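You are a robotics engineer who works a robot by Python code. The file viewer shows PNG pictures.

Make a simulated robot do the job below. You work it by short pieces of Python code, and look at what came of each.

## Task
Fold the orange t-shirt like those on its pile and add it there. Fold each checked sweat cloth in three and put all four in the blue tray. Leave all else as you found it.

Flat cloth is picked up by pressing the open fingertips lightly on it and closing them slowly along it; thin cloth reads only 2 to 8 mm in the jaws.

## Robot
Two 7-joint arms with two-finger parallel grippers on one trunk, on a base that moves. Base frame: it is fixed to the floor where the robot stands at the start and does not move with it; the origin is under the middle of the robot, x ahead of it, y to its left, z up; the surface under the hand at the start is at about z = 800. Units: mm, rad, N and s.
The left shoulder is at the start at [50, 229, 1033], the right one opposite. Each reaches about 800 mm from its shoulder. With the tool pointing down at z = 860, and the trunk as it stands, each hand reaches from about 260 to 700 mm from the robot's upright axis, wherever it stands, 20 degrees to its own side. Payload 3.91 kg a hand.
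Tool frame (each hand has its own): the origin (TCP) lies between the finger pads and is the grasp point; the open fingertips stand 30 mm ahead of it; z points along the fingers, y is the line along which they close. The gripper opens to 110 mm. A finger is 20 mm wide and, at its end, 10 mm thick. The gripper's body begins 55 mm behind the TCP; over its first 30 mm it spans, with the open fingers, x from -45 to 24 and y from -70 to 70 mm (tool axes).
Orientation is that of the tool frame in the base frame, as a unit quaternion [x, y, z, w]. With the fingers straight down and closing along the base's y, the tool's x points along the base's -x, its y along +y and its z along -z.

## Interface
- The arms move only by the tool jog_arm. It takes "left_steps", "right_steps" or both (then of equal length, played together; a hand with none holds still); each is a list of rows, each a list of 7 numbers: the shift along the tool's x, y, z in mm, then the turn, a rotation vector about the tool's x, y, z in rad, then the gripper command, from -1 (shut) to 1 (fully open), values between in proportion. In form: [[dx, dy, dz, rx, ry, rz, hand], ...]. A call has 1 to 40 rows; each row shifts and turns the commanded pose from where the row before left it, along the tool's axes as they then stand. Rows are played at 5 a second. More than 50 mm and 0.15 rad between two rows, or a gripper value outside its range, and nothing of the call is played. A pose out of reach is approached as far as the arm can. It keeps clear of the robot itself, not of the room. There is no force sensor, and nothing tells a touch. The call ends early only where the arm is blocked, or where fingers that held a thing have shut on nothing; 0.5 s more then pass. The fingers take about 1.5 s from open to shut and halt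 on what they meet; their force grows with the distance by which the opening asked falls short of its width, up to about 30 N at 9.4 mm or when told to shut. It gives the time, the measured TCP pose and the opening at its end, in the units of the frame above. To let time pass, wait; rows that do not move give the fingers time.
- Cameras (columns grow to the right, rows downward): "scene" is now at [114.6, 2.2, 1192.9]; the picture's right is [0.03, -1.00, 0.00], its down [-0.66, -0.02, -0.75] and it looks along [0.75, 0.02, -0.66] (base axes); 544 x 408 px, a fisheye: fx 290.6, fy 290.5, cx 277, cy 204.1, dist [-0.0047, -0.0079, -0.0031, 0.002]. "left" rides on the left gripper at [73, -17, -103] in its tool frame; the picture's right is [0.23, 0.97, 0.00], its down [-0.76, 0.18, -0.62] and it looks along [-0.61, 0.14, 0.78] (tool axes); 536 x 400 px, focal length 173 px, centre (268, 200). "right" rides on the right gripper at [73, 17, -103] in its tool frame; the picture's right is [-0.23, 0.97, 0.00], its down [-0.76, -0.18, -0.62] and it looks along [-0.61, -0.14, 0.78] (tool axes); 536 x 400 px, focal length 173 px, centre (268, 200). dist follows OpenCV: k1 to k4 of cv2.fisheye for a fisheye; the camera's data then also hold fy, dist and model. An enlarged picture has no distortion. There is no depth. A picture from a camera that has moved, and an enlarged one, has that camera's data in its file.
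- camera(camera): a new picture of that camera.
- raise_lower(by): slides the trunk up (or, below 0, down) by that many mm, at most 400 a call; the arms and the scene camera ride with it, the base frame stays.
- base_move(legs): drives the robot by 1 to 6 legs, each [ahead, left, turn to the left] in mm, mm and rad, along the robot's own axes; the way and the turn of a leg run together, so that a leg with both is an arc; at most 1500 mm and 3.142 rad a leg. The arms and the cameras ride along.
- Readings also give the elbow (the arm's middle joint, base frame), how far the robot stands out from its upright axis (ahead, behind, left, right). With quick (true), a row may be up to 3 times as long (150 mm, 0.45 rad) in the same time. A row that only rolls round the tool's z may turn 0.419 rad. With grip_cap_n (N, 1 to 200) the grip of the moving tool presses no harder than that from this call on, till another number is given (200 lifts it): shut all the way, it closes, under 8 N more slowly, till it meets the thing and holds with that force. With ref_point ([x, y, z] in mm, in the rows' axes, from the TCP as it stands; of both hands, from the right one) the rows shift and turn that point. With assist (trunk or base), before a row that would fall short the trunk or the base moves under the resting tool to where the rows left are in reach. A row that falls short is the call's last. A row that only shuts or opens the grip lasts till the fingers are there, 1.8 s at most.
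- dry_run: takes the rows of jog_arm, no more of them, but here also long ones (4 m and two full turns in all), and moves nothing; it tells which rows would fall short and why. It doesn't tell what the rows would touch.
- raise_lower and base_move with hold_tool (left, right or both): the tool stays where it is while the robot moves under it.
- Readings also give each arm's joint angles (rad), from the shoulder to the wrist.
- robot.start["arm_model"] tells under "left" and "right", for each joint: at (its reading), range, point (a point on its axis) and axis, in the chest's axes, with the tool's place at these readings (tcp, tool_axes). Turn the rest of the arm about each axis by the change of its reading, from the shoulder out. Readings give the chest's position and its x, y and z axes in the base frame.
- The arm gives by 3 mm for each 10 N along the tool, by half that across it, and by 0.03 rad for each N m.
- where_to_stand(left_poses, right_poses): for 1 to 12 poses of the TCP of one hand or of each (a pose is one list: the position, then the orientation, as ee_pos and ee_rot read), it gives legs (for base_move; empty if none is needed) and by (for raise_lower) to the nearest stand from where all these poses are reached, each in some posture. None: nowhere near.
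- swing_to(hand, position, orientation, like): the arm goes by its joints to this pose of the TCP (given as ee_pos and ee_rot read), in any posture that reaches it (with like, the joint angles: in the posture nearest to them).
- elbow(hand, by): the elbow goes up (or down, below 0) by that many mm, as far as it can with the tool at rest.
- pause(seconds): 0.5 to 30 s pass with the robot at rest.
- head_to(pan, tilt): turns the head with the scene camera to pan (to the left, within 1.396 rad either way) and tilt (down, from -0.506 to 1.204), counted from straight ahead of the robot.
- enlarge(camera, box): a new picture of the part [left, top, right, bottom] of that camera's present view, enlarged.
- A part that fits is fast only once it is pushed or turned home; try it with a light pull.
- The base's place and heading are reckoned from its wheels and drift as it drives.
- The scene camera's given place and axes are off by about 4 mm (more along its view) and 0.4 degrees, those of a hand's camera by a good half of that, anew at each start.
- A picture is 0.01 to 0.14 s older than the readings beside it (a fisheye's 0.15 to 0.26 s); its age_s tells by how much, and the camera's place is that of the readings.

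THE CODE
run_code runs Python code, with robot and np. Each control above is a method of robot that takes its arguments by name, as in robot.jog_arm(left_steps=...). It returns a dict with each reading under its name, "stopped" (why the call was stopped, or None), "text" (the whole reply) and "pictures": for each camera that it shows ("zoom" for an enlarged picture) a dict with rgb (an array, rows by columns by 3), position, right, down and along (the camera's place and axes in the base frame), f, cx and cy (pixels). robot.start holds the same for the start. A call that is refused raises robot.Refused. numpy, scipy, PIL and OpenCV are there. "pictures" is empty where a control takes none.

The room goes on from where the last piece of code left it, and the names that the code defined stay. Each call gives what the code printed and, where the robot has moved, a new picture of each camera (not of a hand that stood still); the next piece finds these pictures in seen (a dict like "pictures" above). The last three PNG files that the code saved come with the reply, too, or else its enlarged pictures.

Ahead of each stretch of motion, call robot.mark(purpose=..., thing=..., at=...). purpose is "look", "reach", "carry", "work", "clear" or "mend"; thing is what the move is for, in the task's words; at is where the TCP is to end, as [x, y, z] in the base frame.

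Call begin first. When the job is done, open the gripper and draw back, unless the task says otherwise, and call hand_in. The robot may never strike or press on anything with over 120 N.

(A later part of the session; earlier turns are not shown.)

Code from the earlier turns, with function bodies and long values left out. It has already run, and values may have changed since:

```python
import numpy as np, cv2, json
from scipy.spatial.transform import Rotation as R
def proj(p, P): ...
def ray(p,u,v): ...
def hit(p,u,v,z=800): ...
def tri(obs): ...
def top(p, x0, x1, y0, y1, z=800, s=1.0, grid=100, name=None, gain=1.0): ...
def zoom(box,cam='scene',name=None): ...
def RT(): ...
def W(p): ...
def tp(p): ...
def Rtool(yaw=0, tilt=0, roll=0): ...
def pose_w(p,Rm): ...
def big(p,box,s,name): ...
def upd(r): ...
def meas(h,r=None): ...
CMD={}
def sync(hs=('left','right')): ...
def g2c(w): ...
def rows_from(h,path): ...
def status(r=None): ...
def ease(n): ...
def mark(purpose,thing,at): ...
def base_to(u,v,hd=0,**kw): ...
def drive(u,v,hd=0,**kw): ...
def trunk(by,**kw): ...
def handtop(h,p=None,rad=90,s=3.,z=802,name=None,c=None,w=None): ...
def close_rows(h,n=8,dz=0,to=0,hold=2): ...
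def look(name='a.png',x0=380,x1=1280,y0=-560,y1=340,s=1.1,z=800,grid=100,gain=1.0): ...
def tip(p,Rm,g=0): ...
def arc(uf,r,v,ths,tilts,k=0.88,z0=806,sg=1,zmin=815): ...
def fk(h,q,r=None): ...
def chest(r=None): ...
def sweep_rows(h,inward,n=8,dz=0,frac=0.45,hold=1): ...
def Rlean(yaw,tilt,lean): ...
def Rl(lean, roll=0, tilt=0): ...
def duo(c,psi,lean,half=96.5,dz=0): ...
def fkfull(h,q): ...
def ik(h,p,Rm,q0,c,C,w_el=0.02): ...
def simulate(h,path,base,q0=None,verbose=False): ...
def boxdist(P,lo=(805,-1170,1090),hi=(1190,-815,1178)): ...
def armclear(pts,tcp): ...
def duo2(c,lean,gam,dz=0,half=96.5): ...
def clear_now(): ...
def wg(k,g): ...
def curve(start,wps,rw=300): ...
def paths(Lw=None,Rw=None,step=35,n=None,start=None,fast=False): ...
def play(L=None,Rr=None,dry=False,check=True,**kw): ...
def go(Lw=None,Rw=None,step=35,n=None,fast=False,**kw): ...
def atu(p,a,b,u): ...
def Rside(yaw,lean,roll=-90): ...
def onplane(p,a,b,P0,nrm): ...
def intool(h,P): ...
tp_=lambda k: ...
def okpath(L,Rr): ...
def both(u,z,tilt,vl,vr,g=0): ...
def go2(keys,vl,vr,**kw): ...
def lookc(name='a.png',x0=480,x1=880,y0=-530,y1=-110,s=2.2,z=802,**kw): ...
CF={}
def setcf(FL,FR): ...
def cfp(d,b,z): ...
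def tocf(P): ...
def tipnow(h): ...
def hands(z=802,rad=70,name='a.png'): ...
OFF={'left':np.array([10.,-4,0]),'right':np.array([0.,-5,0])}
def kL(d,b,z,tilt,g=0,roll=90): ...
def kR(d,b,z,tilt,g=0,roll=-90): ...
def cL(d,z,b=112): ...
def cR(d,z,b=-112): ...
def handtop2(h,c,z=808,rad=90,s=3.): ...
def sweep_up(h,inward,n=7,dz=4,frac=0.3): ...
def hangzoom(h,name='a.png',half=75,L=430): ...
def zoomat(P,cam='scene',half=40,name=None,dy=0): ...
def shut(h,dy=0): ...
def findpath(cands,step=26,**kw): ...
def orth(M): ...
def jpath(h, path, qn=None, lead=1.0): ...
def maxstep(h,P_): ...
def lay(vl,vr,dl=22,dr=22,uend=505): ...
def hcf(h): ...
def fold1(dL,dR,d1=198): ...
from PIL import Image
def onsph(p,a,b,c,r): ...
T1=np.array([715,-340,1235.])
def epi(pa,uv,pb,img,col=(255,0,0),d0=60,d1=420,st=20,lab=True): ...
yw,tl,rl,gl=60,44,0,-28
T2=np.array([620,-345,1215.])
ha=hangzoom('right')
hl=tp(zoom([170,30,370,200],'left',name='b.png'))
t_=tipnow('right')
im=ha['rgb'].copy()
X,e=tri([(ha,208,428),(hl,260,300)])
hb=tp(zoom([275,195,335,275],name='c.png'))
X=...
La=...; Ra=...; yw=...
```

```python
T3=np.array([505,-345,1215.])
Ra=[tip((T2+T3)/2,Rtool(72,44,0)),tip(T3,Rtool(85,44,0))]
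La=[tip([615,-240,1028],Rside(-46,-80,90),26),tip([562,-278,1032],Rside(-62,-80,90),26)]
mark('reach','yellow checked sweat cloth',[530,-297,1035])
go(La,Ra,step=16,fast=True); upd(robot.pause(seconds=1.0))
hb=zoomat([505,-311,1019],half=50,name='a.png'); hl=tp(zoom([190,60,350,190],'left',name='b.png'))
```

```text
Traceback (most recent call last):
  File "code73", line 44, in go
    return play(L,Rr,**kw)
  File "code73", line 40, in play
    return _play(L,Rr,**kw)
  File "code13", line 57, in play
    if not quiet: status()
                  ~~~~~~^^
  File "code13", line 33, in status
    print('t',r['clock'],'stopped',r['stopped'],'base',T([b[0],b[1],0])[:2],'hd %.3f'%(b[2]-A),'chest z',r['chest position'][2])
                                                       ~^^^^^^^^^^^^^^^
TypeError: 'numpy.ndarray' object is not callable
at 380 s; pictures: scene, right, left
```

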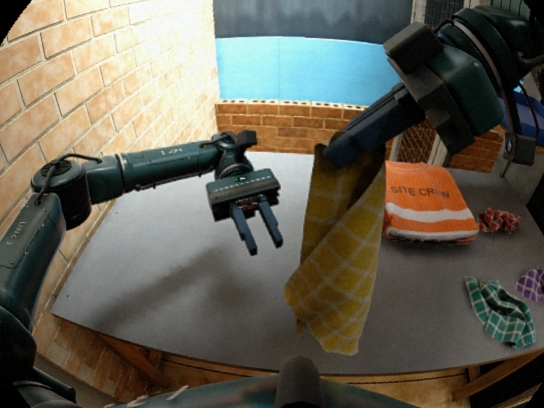

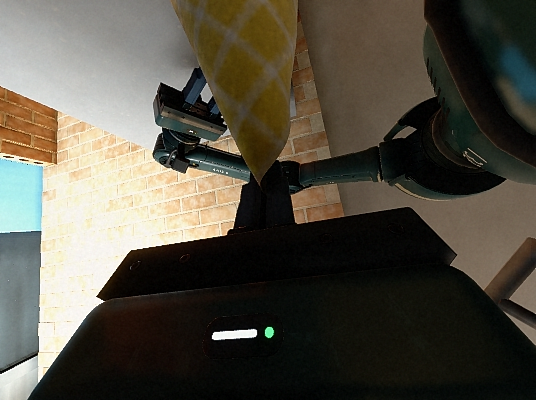

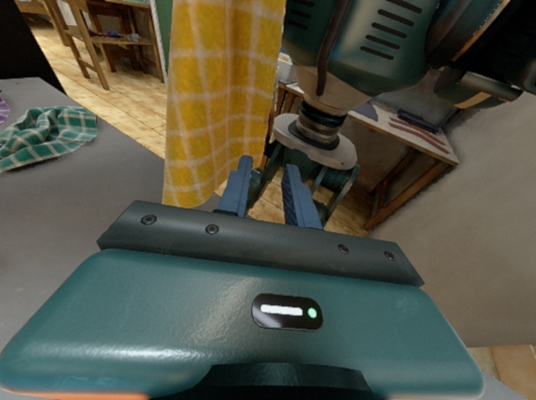

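```python
def T(p): return RT().T@np.asarray(p,float)
status()
hb=zoomat([505,-311,1019],half=50,name='a.png'); hl=tp(zoom([210,80,320,190],'left',name='b.png'))
```

```text
t 379.9 stopped None base [ 184.3 -322.9] hd 0.000 chest z 1179.0
  left [ 587.3 -266.2 1035.7] err [-0.8 -2.  -1.5] 0.3deg w 27.4 elbow [ 526.1    7.6 1139. ] q [1.45, 0.41, -1.73, 1.15, -0.27, 1.84, -1.87]
  right [ 505.3 -366.3 1238.2] err [ 2.1 -0.5  1.6] 0.3deg w 1.8 elbow [ 495.1 -723.8 1176. ] q [1.5, 0.62, -0.72, 2.14, -1.23, 1.5, -3.01]
at 381 s; pictures: a.png, b.png
```

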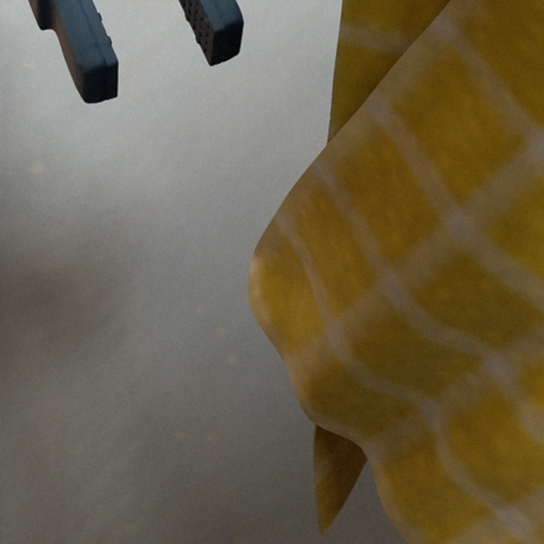

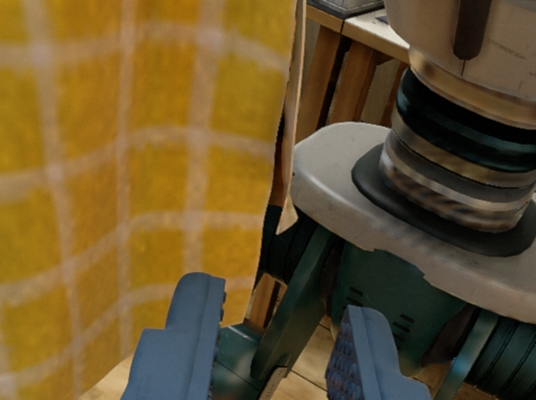

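```python
X,e=tri([(hb,322,537),(hl,247,325)]); print('FR',X,e,intool('left',X))
for z,pts in ((1003,[(262,220),(197,215),(125,228),(68,268)]),(1031,[(275,152),(200,135),(122,145),(52,175)]),(1059,[(287,62),(207,38),(125,45),(40,52)])):
    print(z,[np.round(intool('left',hit(hl,*p,z=z))).tolist() for p in pts])
im=hb['rgb'].copy(); epi(hl,(277,235),hb,im,d0=150,d1=280,st=10); epi(hl,(297,218),hb,im,(0,0,255),d0=150,d1=280,st=10); Image.fromarray(im).save('a.png')
for d in (190,200,210,220): X=hl['position']+d*ray(hl,277,235); print(d,np.round(X),intool('left',X).round())
print(tri([(hb,248,285),(hl,297,218)]))
h2=tp(zoom([250,105,290,155],'left',name='b.png'))
```

```text
FR [ 465.6 -330.4  946. ] [0.21142887556136372, 0.21142887556127826] [-64.5   0.8 151.1]
1003 [[-10.0, -4.0, 133.0], [-11.0, -28.0, 126.0], [-14.0, -50.0, 107.0], [-19.0, -62.0, 79.0]]
1031 [[17.0, -5.0, 124.0], [17.0, -31.0, 122.0], [13.0, -52.0, 103.0], [9.0, -66.0, 77.0]]
1059 [[44.0, -8.0, 118.0], [45.0, -32.0, 120.0], [41.0, -52.0, 97.0], [38.0, -69.0, 78.0]]
190 [ 523. -303. 1030.] [ 7. -2. 74.]
200 [ 515. -307. 1025.] [ 4. -1. 84.]
210 [ 507. -310. 1020.] [ 1. -0. 93.]
220 [ 499. -313. 1015.] [ -3.   0. 102.]
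(array([ 494.4, -308.1, 1021.5]), [1.5701070035675773, 1.5701070035676723])
at 381 s; pictures: a.png, b.png
```

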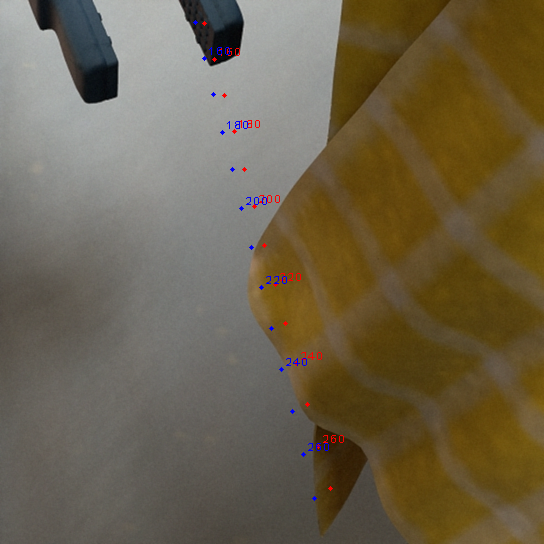

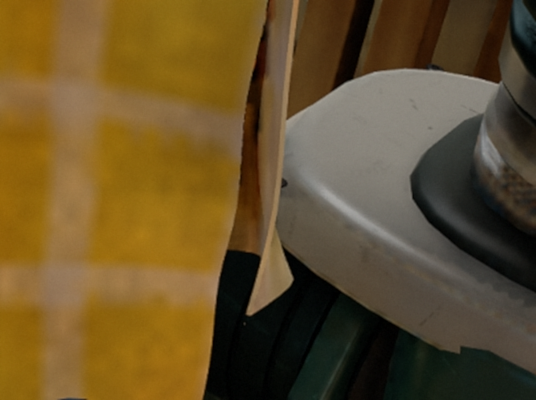

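```python
p,Rm=meas('left'); tg=p+Rm@np.array([10,3,111.]); Rg=CMD['left'][1]; print(tg)
mark('reach','yellow checked sweat cloth',tg-30*Rg[:,2])
go([tip(tg-40*Rg[:,2],Rg,26),tip(tg,Rg,26)],None,step=16)
hb=zoomat(tg,half=35,name='a.png'); hl=tp(zoom([210,100,320,210],'left',name='b.png'))
```

```text
[ 488.  -316.1 1026.4]
t 383.0 stopped None base [ 184.3 -322.9] hd 0.000 chest z 1177.8
  left [ 514.1 -304.2 1029.9] err [-0.  -2.  -1.7] 0.2deg w 27.4 elbow [ 518.7   27.7 1137.1] q [1.44, 0.47, -1.75, 1.5, -0.28, 1.55, -1.81]
  right [ 505.7 -366.  1237.7] err [ 2.6 -0.3  1.1] 0.3deg w 1.8 elbow [ 494.9 -723.7 1174.9] q [1.5, 0.62, -0.72, 2.13, -1.23, 1.5, -3.01]
at 384 s; pictures: scene, left, a.png, b.png
```

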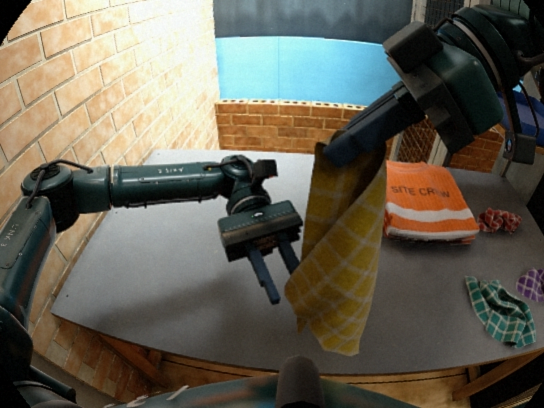

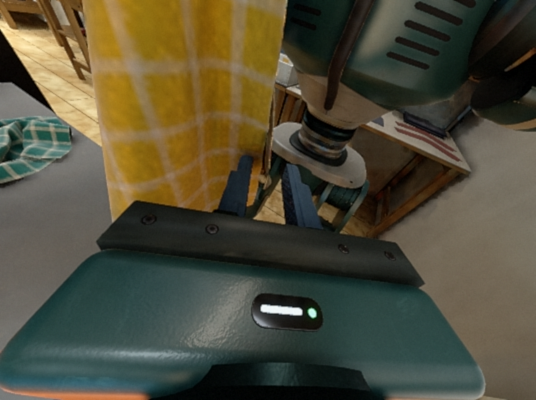

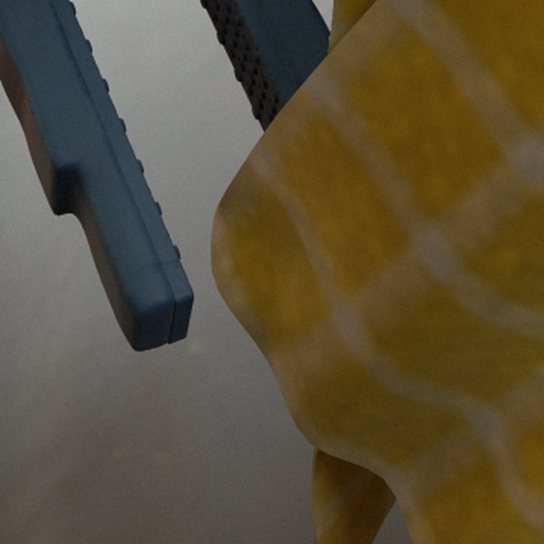

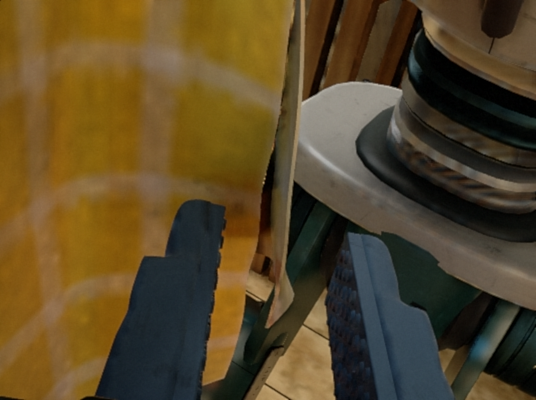

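```python
X,e=tri([(h2,247,315),(hl,267,327)]); it=intool('left',X); print(X,e,it)
X,e=tri([(h2,293,281),(hl,295,295)]); print(X,e,intool('left',X))
X,e=tri([(h2,277,225),(hl,283,270)]); print(X,e,intool('left',X))
if 2<it[2]<19: shut('left')
```

```text
[ 501.5 -311.6 1017.4] [0.6124171842183455, 0.6124171842183689] [-9.8 -0.6 16.6]
[ 486.9 -312.  1017.3] [0.42271648876396944, 0.4227164887639828] [-7.7  6.  29.4]
[ 492.5 -314.8 1027.3] [0.25237694866148586, 0.25237694866139204] [ 1.6  0.9 24.1]
t 385.0 stopped None base [ 184.3 -322.9] hd 0.000 chest z 1177.8
  left [ 514.5 -304.1 1030. ] err [ 0.4 -1.9 -1.6] 0.2deg w 1.8 elbow [ 518.7   27.7 1137.1] q [1.44, 0.47, -1.75, 1.5, -0.28, 1.55, -1.81]
  right [ 505.8 -366.1 1237.7] err [ 2.7 -0.3  1.1] 0.3deg w 1.8 elbow [ 494.9 -723.7 1174.9] q [1.5, 0.62, -0.72, 2.13, -1.23, 1.5, -3.01]
at 385 s; pictures: scene, left
```

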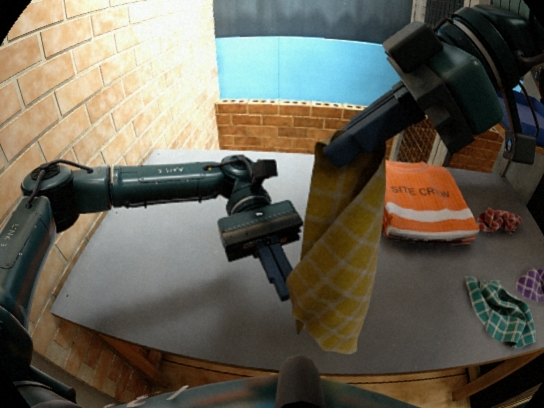

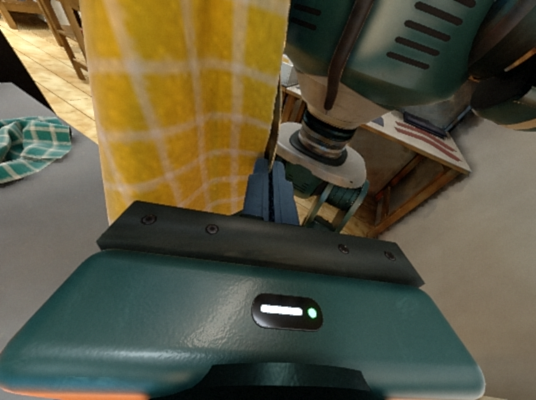

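```python
VL,VR=-190,-449
Ra=[tip([545,-355,1220],Rtool(55,40,-10)),tip([625,-385,1210],Rtool(20,32,-45)),tip([720,-420,1180],Rtool(3,26,-80)),tip([810,-445,1145],Rtool(0,28,-90)),tip([930,VR,1120],Rtool(0,40,-90))]
La=[tip([535,-290,1032],Rside(-42,-78,90)),tip([610,-245,1048],Rside(-15,-65,90)),tip([710,-207,1085],Rside(0,-40,90)),tip([805,-193,1125],Rl(-10,90,22)),tip([930,VL,1120],Rtool(0,40,90))]
L,Rr=paths(La,Ra,step=26,fast=True); print(len(L),okpath(L,Rr))
print([int(np.linalg.norm(tp_(l)-tp_(r))) for l,r in zip(L,Rr)])
c,C=chest(); o=simulate('left',L,(c[0],c[1],0,c[2])); print([np.round(x[0][4:],1).tolist() for x in o])
Lj=jpath('left',L); print(maxstep('left',Lj),okpath(Lj,Rr)); print([np.round(k[1][:,2],1).tolist() for k in Lj[::3]])
```

```text
25 (True, 'every row is in reach')
[192, 194, 196, 197, 198, 200, 202, 205, 207, 210, 213, 218, 222, 227, 231, 234, 238, 245, 252, 254, 256, 257, 258, 258, 259]
[[-0.3, 1.5, -1.8], [-0.3, 1.5, -1.8], [-0.3, 1.5, -1.8], [-0.3, 1.4, -1.8], [-0.3, 1.4, -1.8], [-0.3, 1.3, -1.7], [-0.3, 1.3, -1.7], [-0.3, 1.2, -1.7], [-0.3, 1.2, -1.6], [-0.3, 1.1, -1.6], [-0.4, 1.1, -1.5], [-0.4, 1.0, -1.4], [-0.5, 1.0, -1.3], [-0.6, 1.1, -1.2], [-0.6, 1.1, -1.1], [-0.7, 1.1, -1.0], [-0.8, 1.1, -1.0], [-0.9, 1.1, -0.9], [-1.1, 1.1, -0.8], [-1.1, 1.0, -0.8], [-1.1, 1.0, -0.9], [-1.2, 1.0, -0.9], [-1.2, 0.9, -0.9], [-1.2, 0.9, -0.9], [-1.3, 0.9, -0.9]]
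(np.float64(28.65903216190916), 0.11304957899584137) (True, 'every row is in reach')
[[-0.9, -0.5, -0.2], [-0.8, -0.5, -0.4], [-0.6, -0.5, -0.6], [-0.4, -0.4, -0.8], [-0.1, -0.4, -0.9], [0.2, -0.3, -0.9], [0.4, -0.2, -0.9], [0.6, -0.1, -0.8], [0.6, -0.0, -0.8]]
at 386 s; pictures: scene
```

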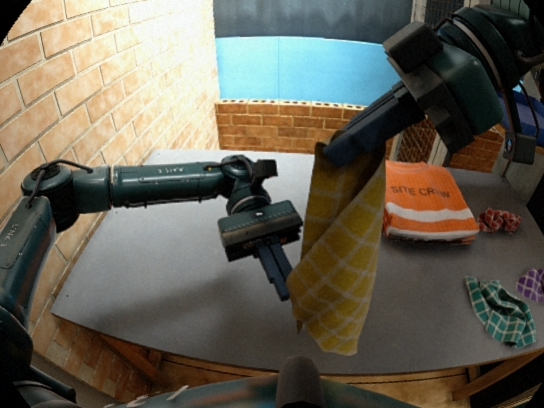

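```python
def camgap(L,Rr):
    out=[]
    for l,r in zip(L,Rr):
        cl=l[0]+l[1]@[73,-17,-108]; cr=r[0]+r[1]@[73,17,-108]
        bl=l[0]+np.outer(np.linspace(-190,30,12),l[1][:,2]); br=r[0]+np.outer(np.linspace(-190,30,12),r[1][:,2])
        out.append([np.linalg.norm(cl-cr),np.linalg.norm(br-cl,axis=1).min(),np.linalg.norm(bl-cr,axis=1).min()])
    return np.round(np.min(out,0))
print(camgap(L,Rr))
mark('work','yellow checked sweat cloth',[910,-320,1143])
play(L,Rr,quick=True); upd(robot.pause(seconds=0.6))
hb=tp(zoom([215,70,385,240],name='b.png'))
```

```text
[113. 158. 187.]
t 391.1 stopped None base [ 184.3 -322.9] hd 0.000 chest z 1178.5
  left [ 910.5 -192.8 1141.3] err [-0.2 -2.8 -1.7] 0.2deg w 1.8 elbow [ 520.4  -57.5 1298.9] q [2.01, 0.18, -2.19, 0.86, -1.32, 0.91, -0.89]
  right [ 912.9 -449.1 1141.3] err [ 2.2 -0.1 -1.7] 0.3deg w 1.8 elbow [ 539.5 -600.1 1219.2] q [1.69, 0.21, -1.38, 0.82, -2.03, 1.23, -0.94]
at 392 s; pictures: scene, right, left, b.png
```

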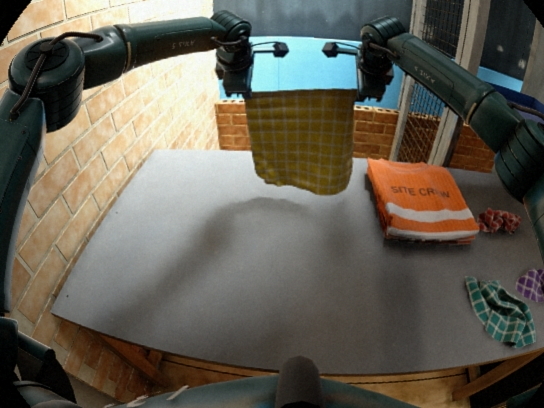

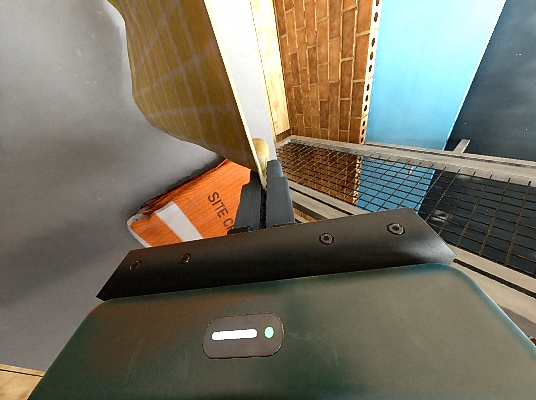

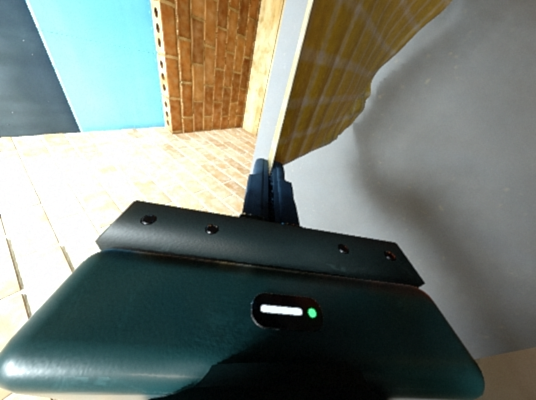

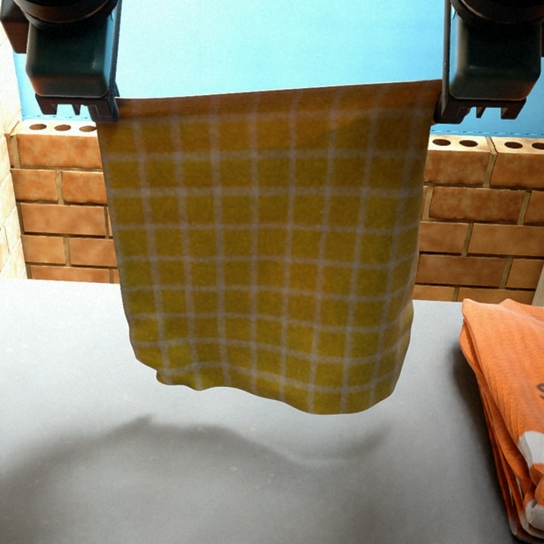

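```python
mark('work','yellow checked sweat cloth',[498,-320,874])
lay(-186,-446,9,22)
zz=lookc(x0=440,x1=840)
```

```text
t 396.7 stopped None base [ 184.3 -322.9] hd 0.000 chest z 1180.5
  left [ 495.3 -193.4  873.4] err [ 0.6 -3.4 -0.7] 0.3deg w 1.8 elbow [ 501.5   64.5 1203. ] q [1.7, 0.59, -2.24, 2.38, -2.21, 1.17, 0.39]
  right [ 499.3 -450.4  875.4] err [1.6 0.6 1.3] 0.3deg w 1.8 elbow [ 455.3 -749.7 1081.9] q [1.16, 0.74, -1.67, 2.36, -2.3, 1.55, 0.07]
at 397 s; pictures: scene, right, left, a.png
```

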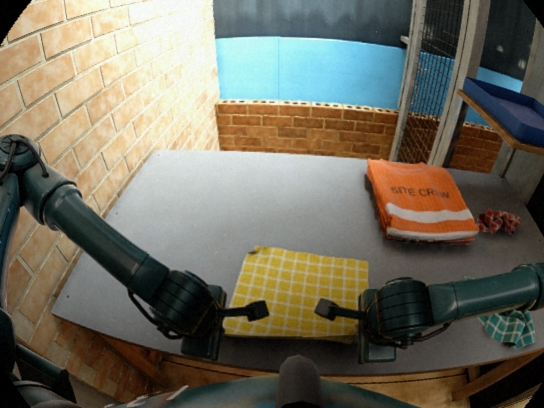

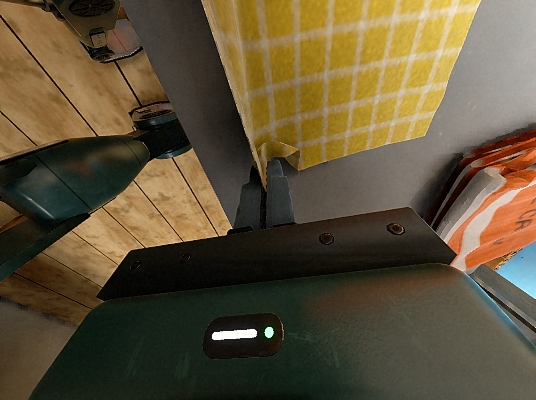

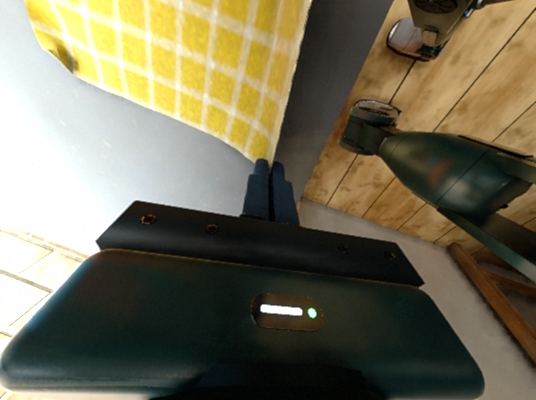

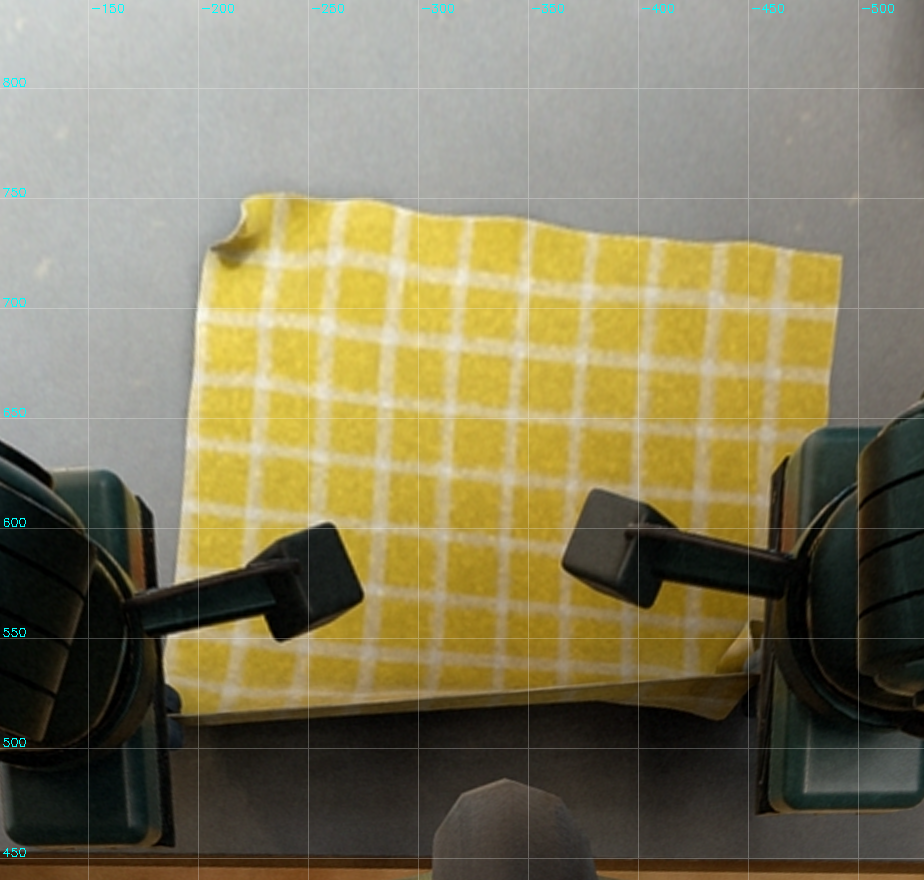

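```python
hr=tp(zoom([220,110,330,210],'right',name='a.png'))
hl=tp(zoom([15,10,115,100],'left',name='b.png'))
hb=tp(zoom([320,295,380,355],name='c.png'))
```

```text
at 397 s; pictures: a.png, b.png, c.png
```

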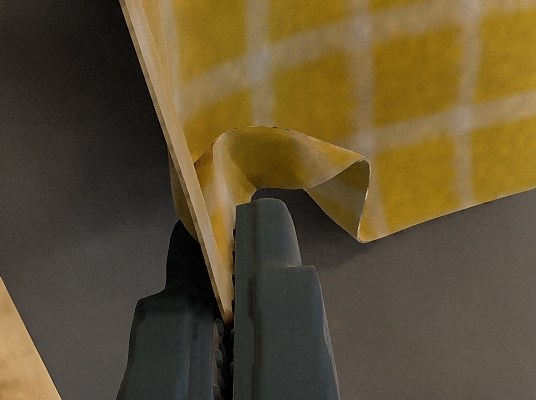

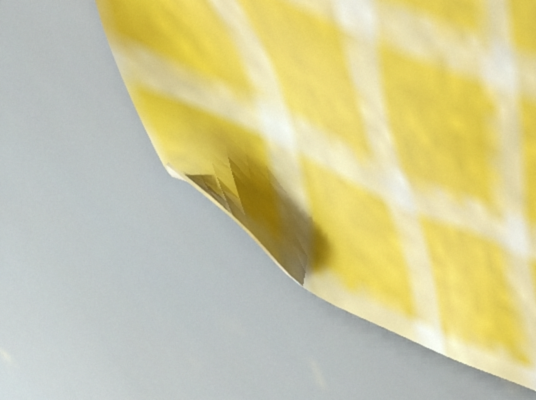

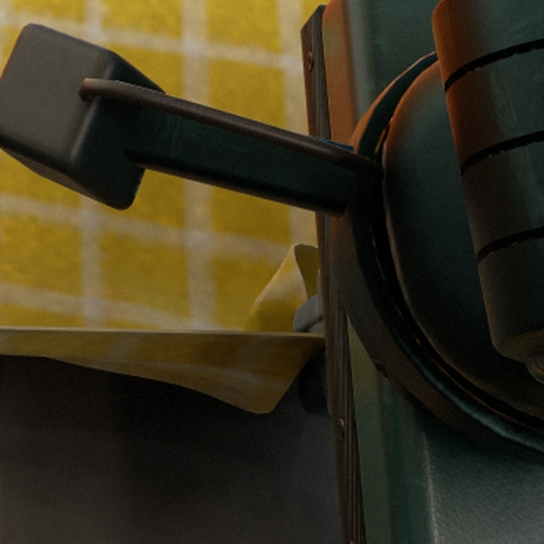

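```python
setcf((755,-205),(724,-493))
print(hcf('left'),hcf('right'))
print(np.round(Rl(20,-90,0)[:,2],2), np.round(Rl(20,90,0)[:,2],2))
def kk(h,d,b,z,tilt,g=0,lean=0):
    # lean>0: fingers point outward
    s=1 if h=='left' else -1
    Rm=R.from_euler('z',CF['yaw'],degrees=True).as_matrix()@R.from_euler('y',-tilt,degrees=True).as_matrix()@R.from_euler('x',s*lean,degrees=True).as_matrix()@Rtool(0,0,90*s)
    return tip(cfp(d,b,z)+OFF[h],Rm,g)
print(np.round(kk('right',0,0,0,0,0,20)[1][:,2],2))
d1=191; bL,bR=134,-130; rl,rr=282-d1,266-d1
La=[kk('left',d1+0.5*rl,bL,803+0.85*rl,6),kk('left',d1,bL,803+0.95*rl,-6)]
Ra=[kk('right',d1+0.4*rr,bR,803+0.85*rr,6,0,10),kk('right',d1,bR,803+0.95*rr,-6,0,20)]
L,Rr=paths(La,Ra,step=18); print(okpath(L,Rr),camgap(L,Rr),[int(np.linalg.norm(tp_(l)-tp_(r))) for l,r in zip(L,Rr)])
```

```text
{'O': array([ 739.5, -349. ]), 'b': array([0.1, 1. ]), 'a': array([ 1. , -0.1]), 'yaw': np.float64(-6.143600060055403), 'W': np.float64(289.66359798911566)}
[262.5 132.3] [ 221.1 -120.8]
[ 0.   0.3 -0.9] [ 0.   0.3 -0.9]
[-0.  -0.3 -0.9]
(True, 'every row is in reach') [ 92. 131. 151.] [261, 263, 264, 266, 266, 267, 267, 267, 266]
at 397 s; pictures: scene
```

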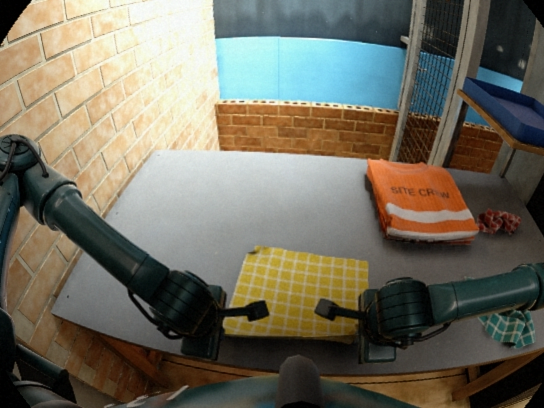

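```python
bL,bR=133,-128
La=[kk('left',d1+0.5*rl,bL,803+0.85*rl,6),kk('left',d1,bL,803+0.95*rl,-6)]
Ra=[kk('right',d1+0.4*rr,bR+2,803+0.85*rr,6,0,10),kk('right',d1,bR,803+0.95*rr,-6,0,20)]
mark('work','yellow checked sweat cloth',cfp(125,0,843))
go(La,Ra,step=18)
hr=tp(zoom([200,80,340,210],'right',name='b.png'))
zz=lookc(x0=460,x1=800,s=1.8)
```

```text
t 399.0 stopped None base [ 184.3 -322.9] hd 0.000 chest z 1179.2
  left [ 576.7 -203.4  917.5] err [-0.3 -2.7 -1.8] 0.5deg w 1.8 elbow [ 504.4   52.6 1231.1] q [1.8, 0.56, -2.08, 1.92, -1.41, 1.18, -0.41]
  right [ 541.1 -451.1  903.4] err [ 1.1 -0.2  1.1] 0.4deg w 1.8 elbow [ 515.5 -681.1 1135. ] q [1.42, 0.48, -1.73, 1.92, -1.67, 1.75, -0.02]
at 399 s; pictures: scene, right, left, b.png, a.png
```

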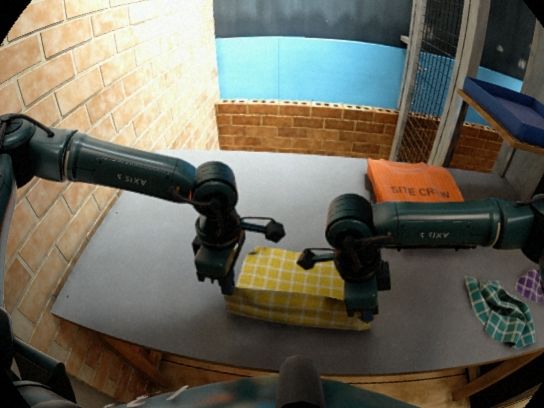

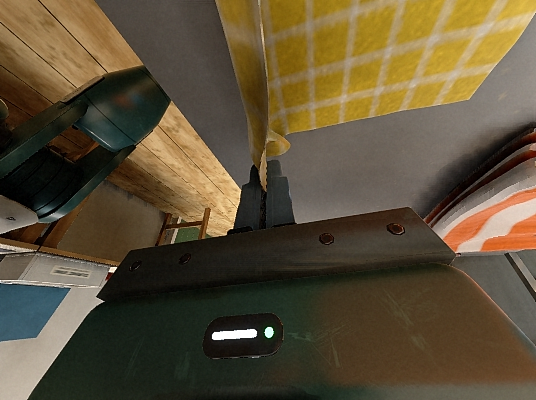

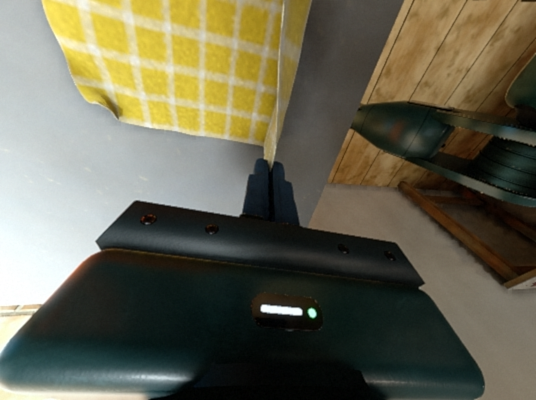

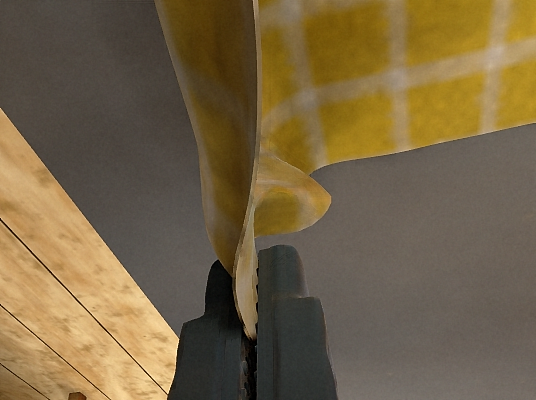

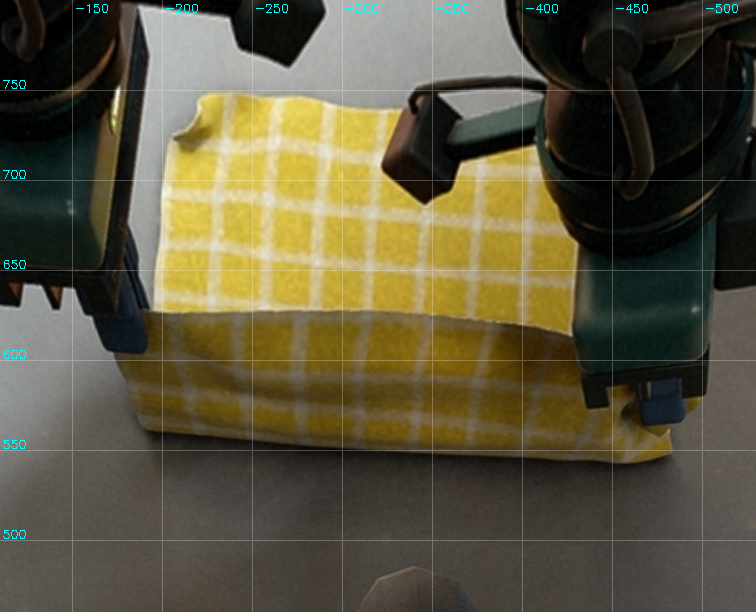

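```python
eL,eR=d1-rl+4,d1-rr+2
La=[kk('left',d1-0.6*rl,bL,803+0.7*rl,-20),kk('left',eL,bL,817,-30)]
Ra=[kk('right',d1-0.6*rr,bR-1,803+0.7*rr,-20,0,20),kk('right',eR,bR-1,819,-30,0,18)]
L,Rr=paths(La,Ra,step=18); print(okpath(L,Rr))
play(L,Rr)
hr=tp(zoom([170,40,370,210],'right',name='b.png')); hl=tp(zoom([170,40,370,210],'left',name='c.png'))
zz=lookc(x0=480,x1=800,s=1.8)
```

```text
(True, 'every row is in reach')
t 401.5 stopped None base [ 184.3 -322.9] hd 0.000 chest z 1179.3
  left [ 674.4 -213.6  841.5] err [-0.8 -2.4 -1.5] 0.2deg w 1.8 elbow [ 542.   -68.6 1128. ] q [1.43, 0.15, -2.01, 0.83, -1.09, 1.59, -1.06]
  right [ 623.7 -461.6  844.4] err [0.1 0.3 0.7] 0.2deg w 1.8 elbow [ 526.  -621.8 1095. ] q [1.3, 0.28, -1.72, 1.14, -1.48, 1.82, -0.67]
at 401 s; pictures: scene, right, left, b.png, c.png, a.png
```

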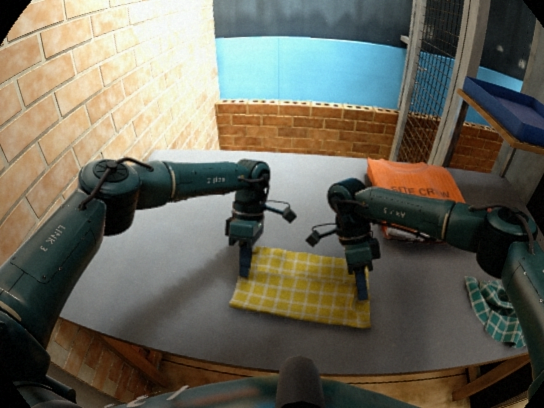

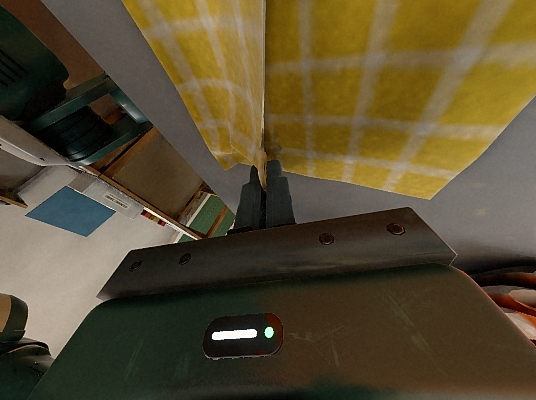

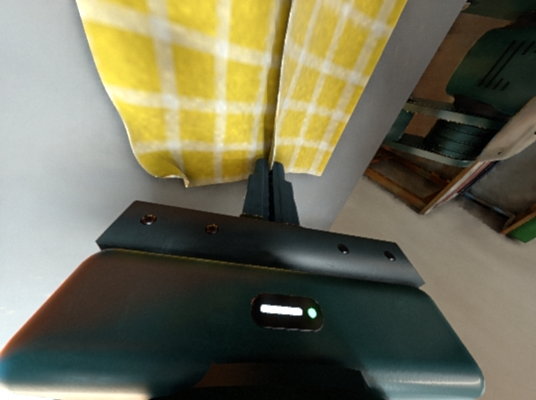

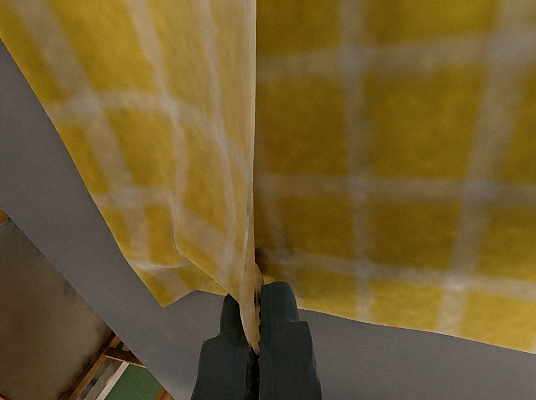

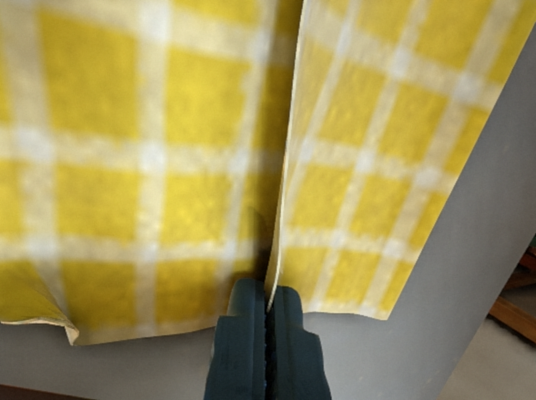

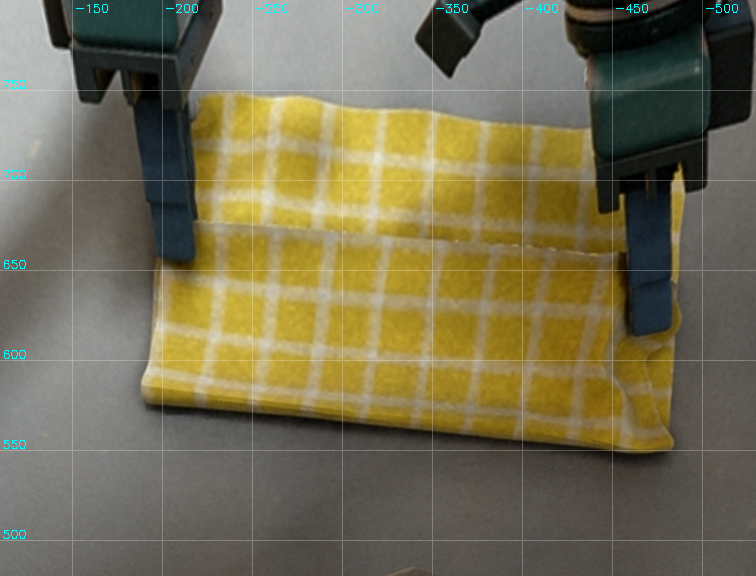

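```python
mark('clear','yellow checked sweat cloth',cfp(80,0,885))
go([kk('left',eL-2,bL,819,-30,14),kk('left',eL-20,bL,828,-26,20),kk('left',eL-24,bL-6,856,-10,44)],
   [kk('right',eR-2,bR-1,821,-30,14,18),kk('right',eR-30,bR,832,-26,20,14),kk('right',eR-38,bR+4,860,-10,44,4)],step=14)
zz=lookc(x0=480,x1=800,s=1.8)
hr=tp(zoom([150,20,390,210],'right',name='b.png')); hl=tp(zoom([150,20,390,210],'left',name='c.png'))
```

```text
t 404.1 stopped None base [ 184.3 -322.9] hd 0.000 chest z 1180.4
  left [ 688.4 -220.8  884.6] err [-0.3 -2.1 -0.9] 0.3deg w 44.9 elbow [ 537.2  -18.9 1190.2] q [1.63, 0.31, -2.05, 1.28, -1.23, 1.28, -0.81]
  right [ 653.5 -467.5  889.6] err [ 1.4 -0.3  0.1] 0.2deg w 44.5 elbow [ 508.2 -692.7 1125.9] q [1.38, 0.53, -1.62, 1.49, -1.6, 1.56, -0.49]
at 404 s; pictures: scene, right, left, a.png, b.png, c.png
```

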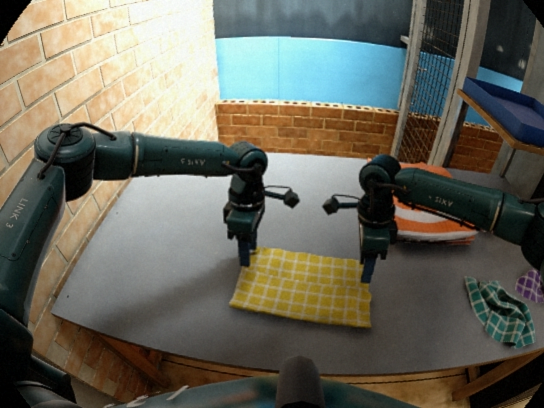

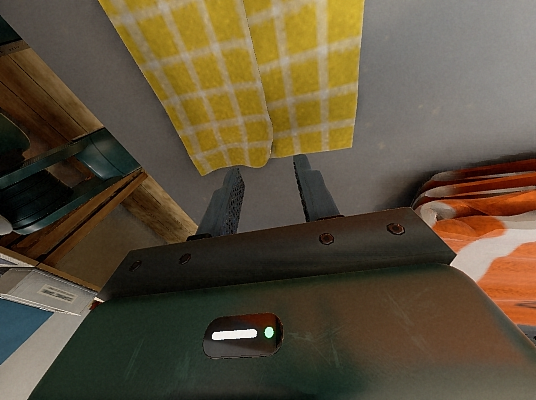

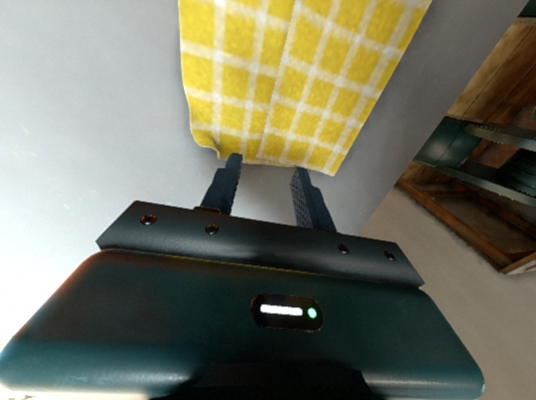

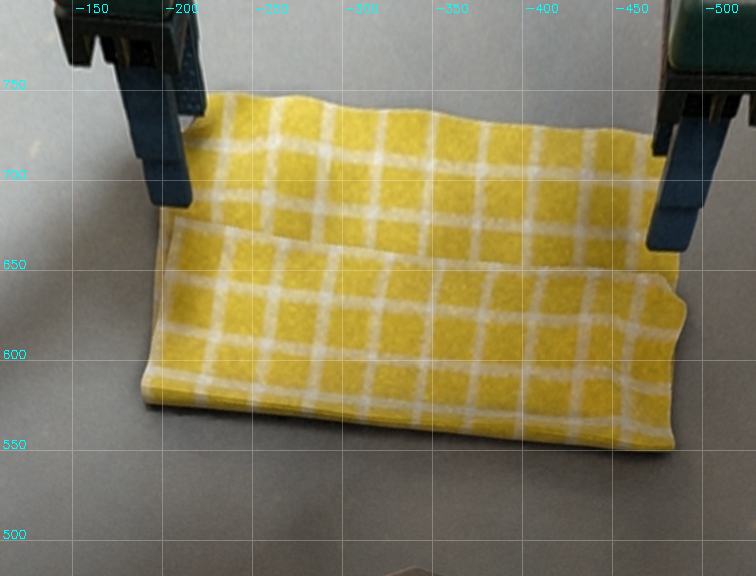

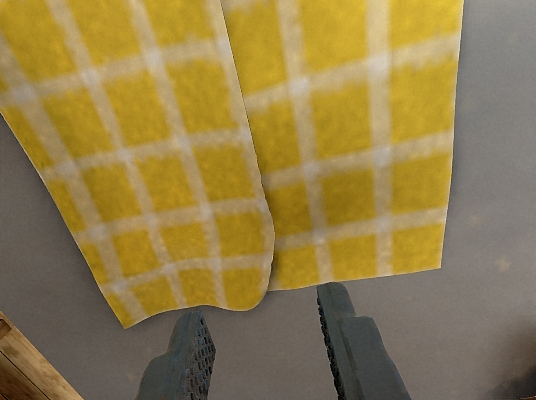

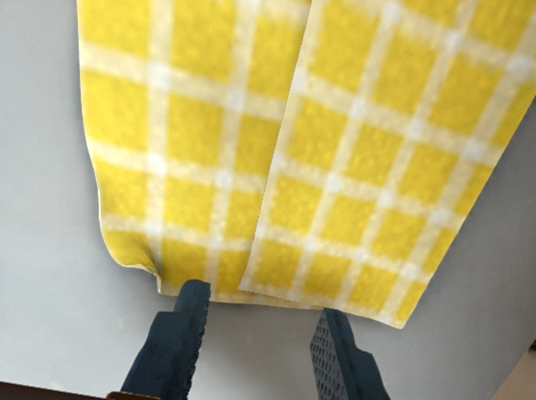

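```python
for h,p,pts in (('left',hl,dict(far=(92,160),stripe1=(158,228),stripe2=(218,243),flap=(253,236),flapc=(240,289),side=(300,306),fold=(402,328))),('right',hr,dict(far=(446,212),farc=(441,268),stripe1=(383,222),stripe2=(320,237),flap=(267,203),side=(280,291),fold=(124,328)))):
    print(h,{k:np.round(tocf(hit(p,*uv,z=804 if 'flap' in k else 802)-OFF[h])).tolist() for k,uv in pts.items()})
```

```text
left {'far': [9.0, 91.0], 'stripe1': [36.0, 113.0], 'stripe2': [65.0, 116.0], 'flap': [81.0, 108.0], 'flapc': [80.0, 137.0], 'side': [117.0, 143.0], 'fold': [190.0, 149.0]}
right {'far': [1.0, -115.0], 'farc': [0.0, -142.0], 'stripe1': [28.0, -114.0], 'stripe2': [58.0, -117.0], 'flap': [80.0, -96.0], 'side': [84.0, -144.0], 'fold': [194.0, -157.0]}
at 404 s; pictures: none, as the robot has not moved
```

```python
dL,dR,pL,pR=98,93,119,-120
mark('reach','yellow checked sweat cloth',cfp(95,0,829))
go([kL(dL-3,pL,830,-2.5,50),kL(dL,pL,812,-1.0,50),kL(dL,pL,799,-1.0,50)],[kR(dR-3,pR,830,-2.5,50),kR(dR,pR,812,-1.0,50),kR(dR,pR,797.5,-1.0,50)],step=14)
a=zoom([170,90,370,230],'left'); b=zoom([170,90,370,230],'right')
Image.fromarray(np.hstack([a['rgb'],b['rgb']])).save('a.png')
```

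```text
t 405.7 stopped None base [ 184.3 -322.9] hd 0.000 chest z 1180.6
  left [ 665.8 -226.6  832.8] err [ 0.5 -2.4  3.8] 0.8deg w 48.8 elbow [ 534.5   -6.9 1178.2] q [1.6, 0.35, -2.14, 1.48, -1.48, 1.02, -0.58]
  right [ 635.6 -463.2  831.4] err [0.9 0.2 3.9] 0.2deg w 48.8 elbow [ 490.5 -711.6 1099. ] q [1.27, 0.6, -1.67, 1.64, -1.83, 1.33, -0.38]
at 406 s; pictures: scene, right, left, a.png
```

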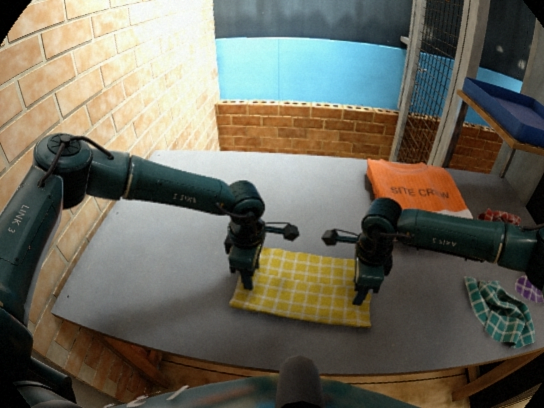

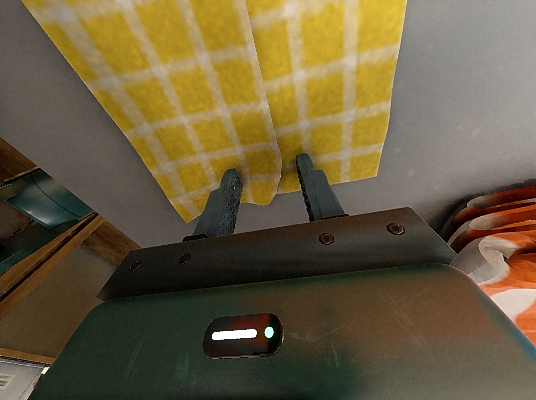

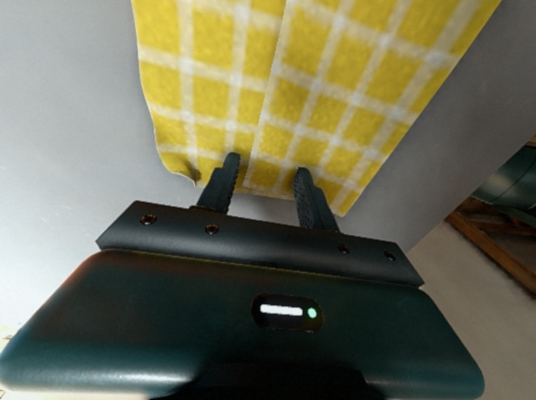

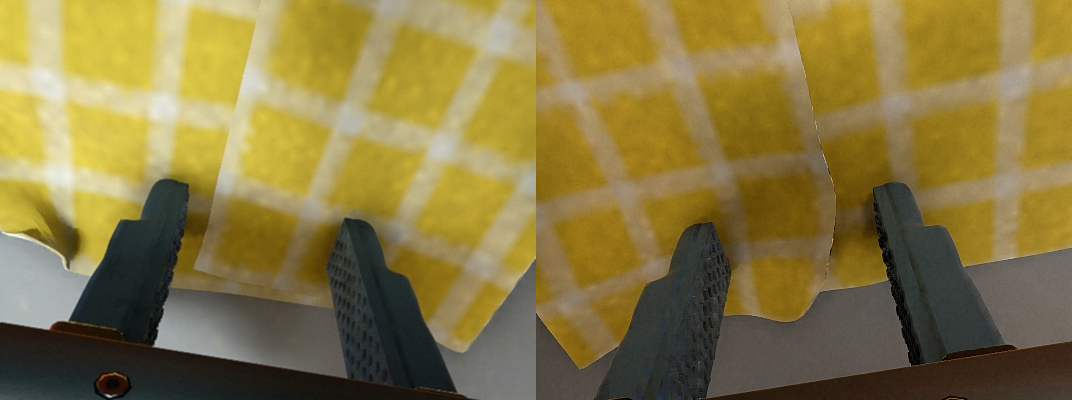

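```python
play(sweep_rows('left',CF['a'],n=11,frac=0.06),sweep_rows('right',CF['a'],n=11,frac=0.06))
a0=zoom([170,60,370,210],'left'); b0=zoom([170,60,370,210],'right')
mark('work','yellow checked sweat cloth',cfp(95,0,900))
go([kL(dL-3,pL+1,835,0)],[kR(dR-3,pR-1,835,0)],n=3)
a=zoom([170,60,370,210],'left'); b=zoom([170,60,370,210],'right')
Image.fromarray(np.vstack([np.hstack([a0['rgb'],b0['rgb']]),np.hstack([a['rgb'],b['rgb']])])).save('a.png')
zs=tp(zoom([215,225,385,345],name='c.png'))
```

```text
t 419.7 stopped None base [ 184.3 -322.9] hd 0.000 chest z 1180.2
  left [ 669.  -227.3  832.6] err [ 0.7 -2.8  3.6] 0.4deg w 6.8 elbow [ 534.9   -9.4 1176. ] q [1.59, 0.34, -2.13, 1.46, -1.46, 1.03, -0.6]
  right [ 639.1 -463.1  831.2] err [1.4 0.7 3.7] 0.3deg w 5.5 elbow [ 490.5 -710.7 1099.1] q [1.27, 0.59, -1.67, 1.63, -1.83, 1.33, -0.39]
t 420.9 stopped None base [ 184.3 -322.9] hd 0.000 chest z 1180.3
  left [ 668.3 -225.9  863.3] err [ 0.4 -2.4 -1.7] 0.3deg w 3.1 elbow [ 531.9    0.4 1196. ] q [1.66, 0.37, -2.11, 1.52, -1.45, 1.07, -0.57]
  right [ 638.9 -464.6  866. ] err [1.8 0.1 1. ] 0.4deg w 2.2 elbow [ 489.7 -719.7 1114. ] q [1.32, 0.62, -1.64, 1.7, -1.79, 1.39, -0.36]
at 421 s; pictures: scene, right, left, a.png, c.png
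```

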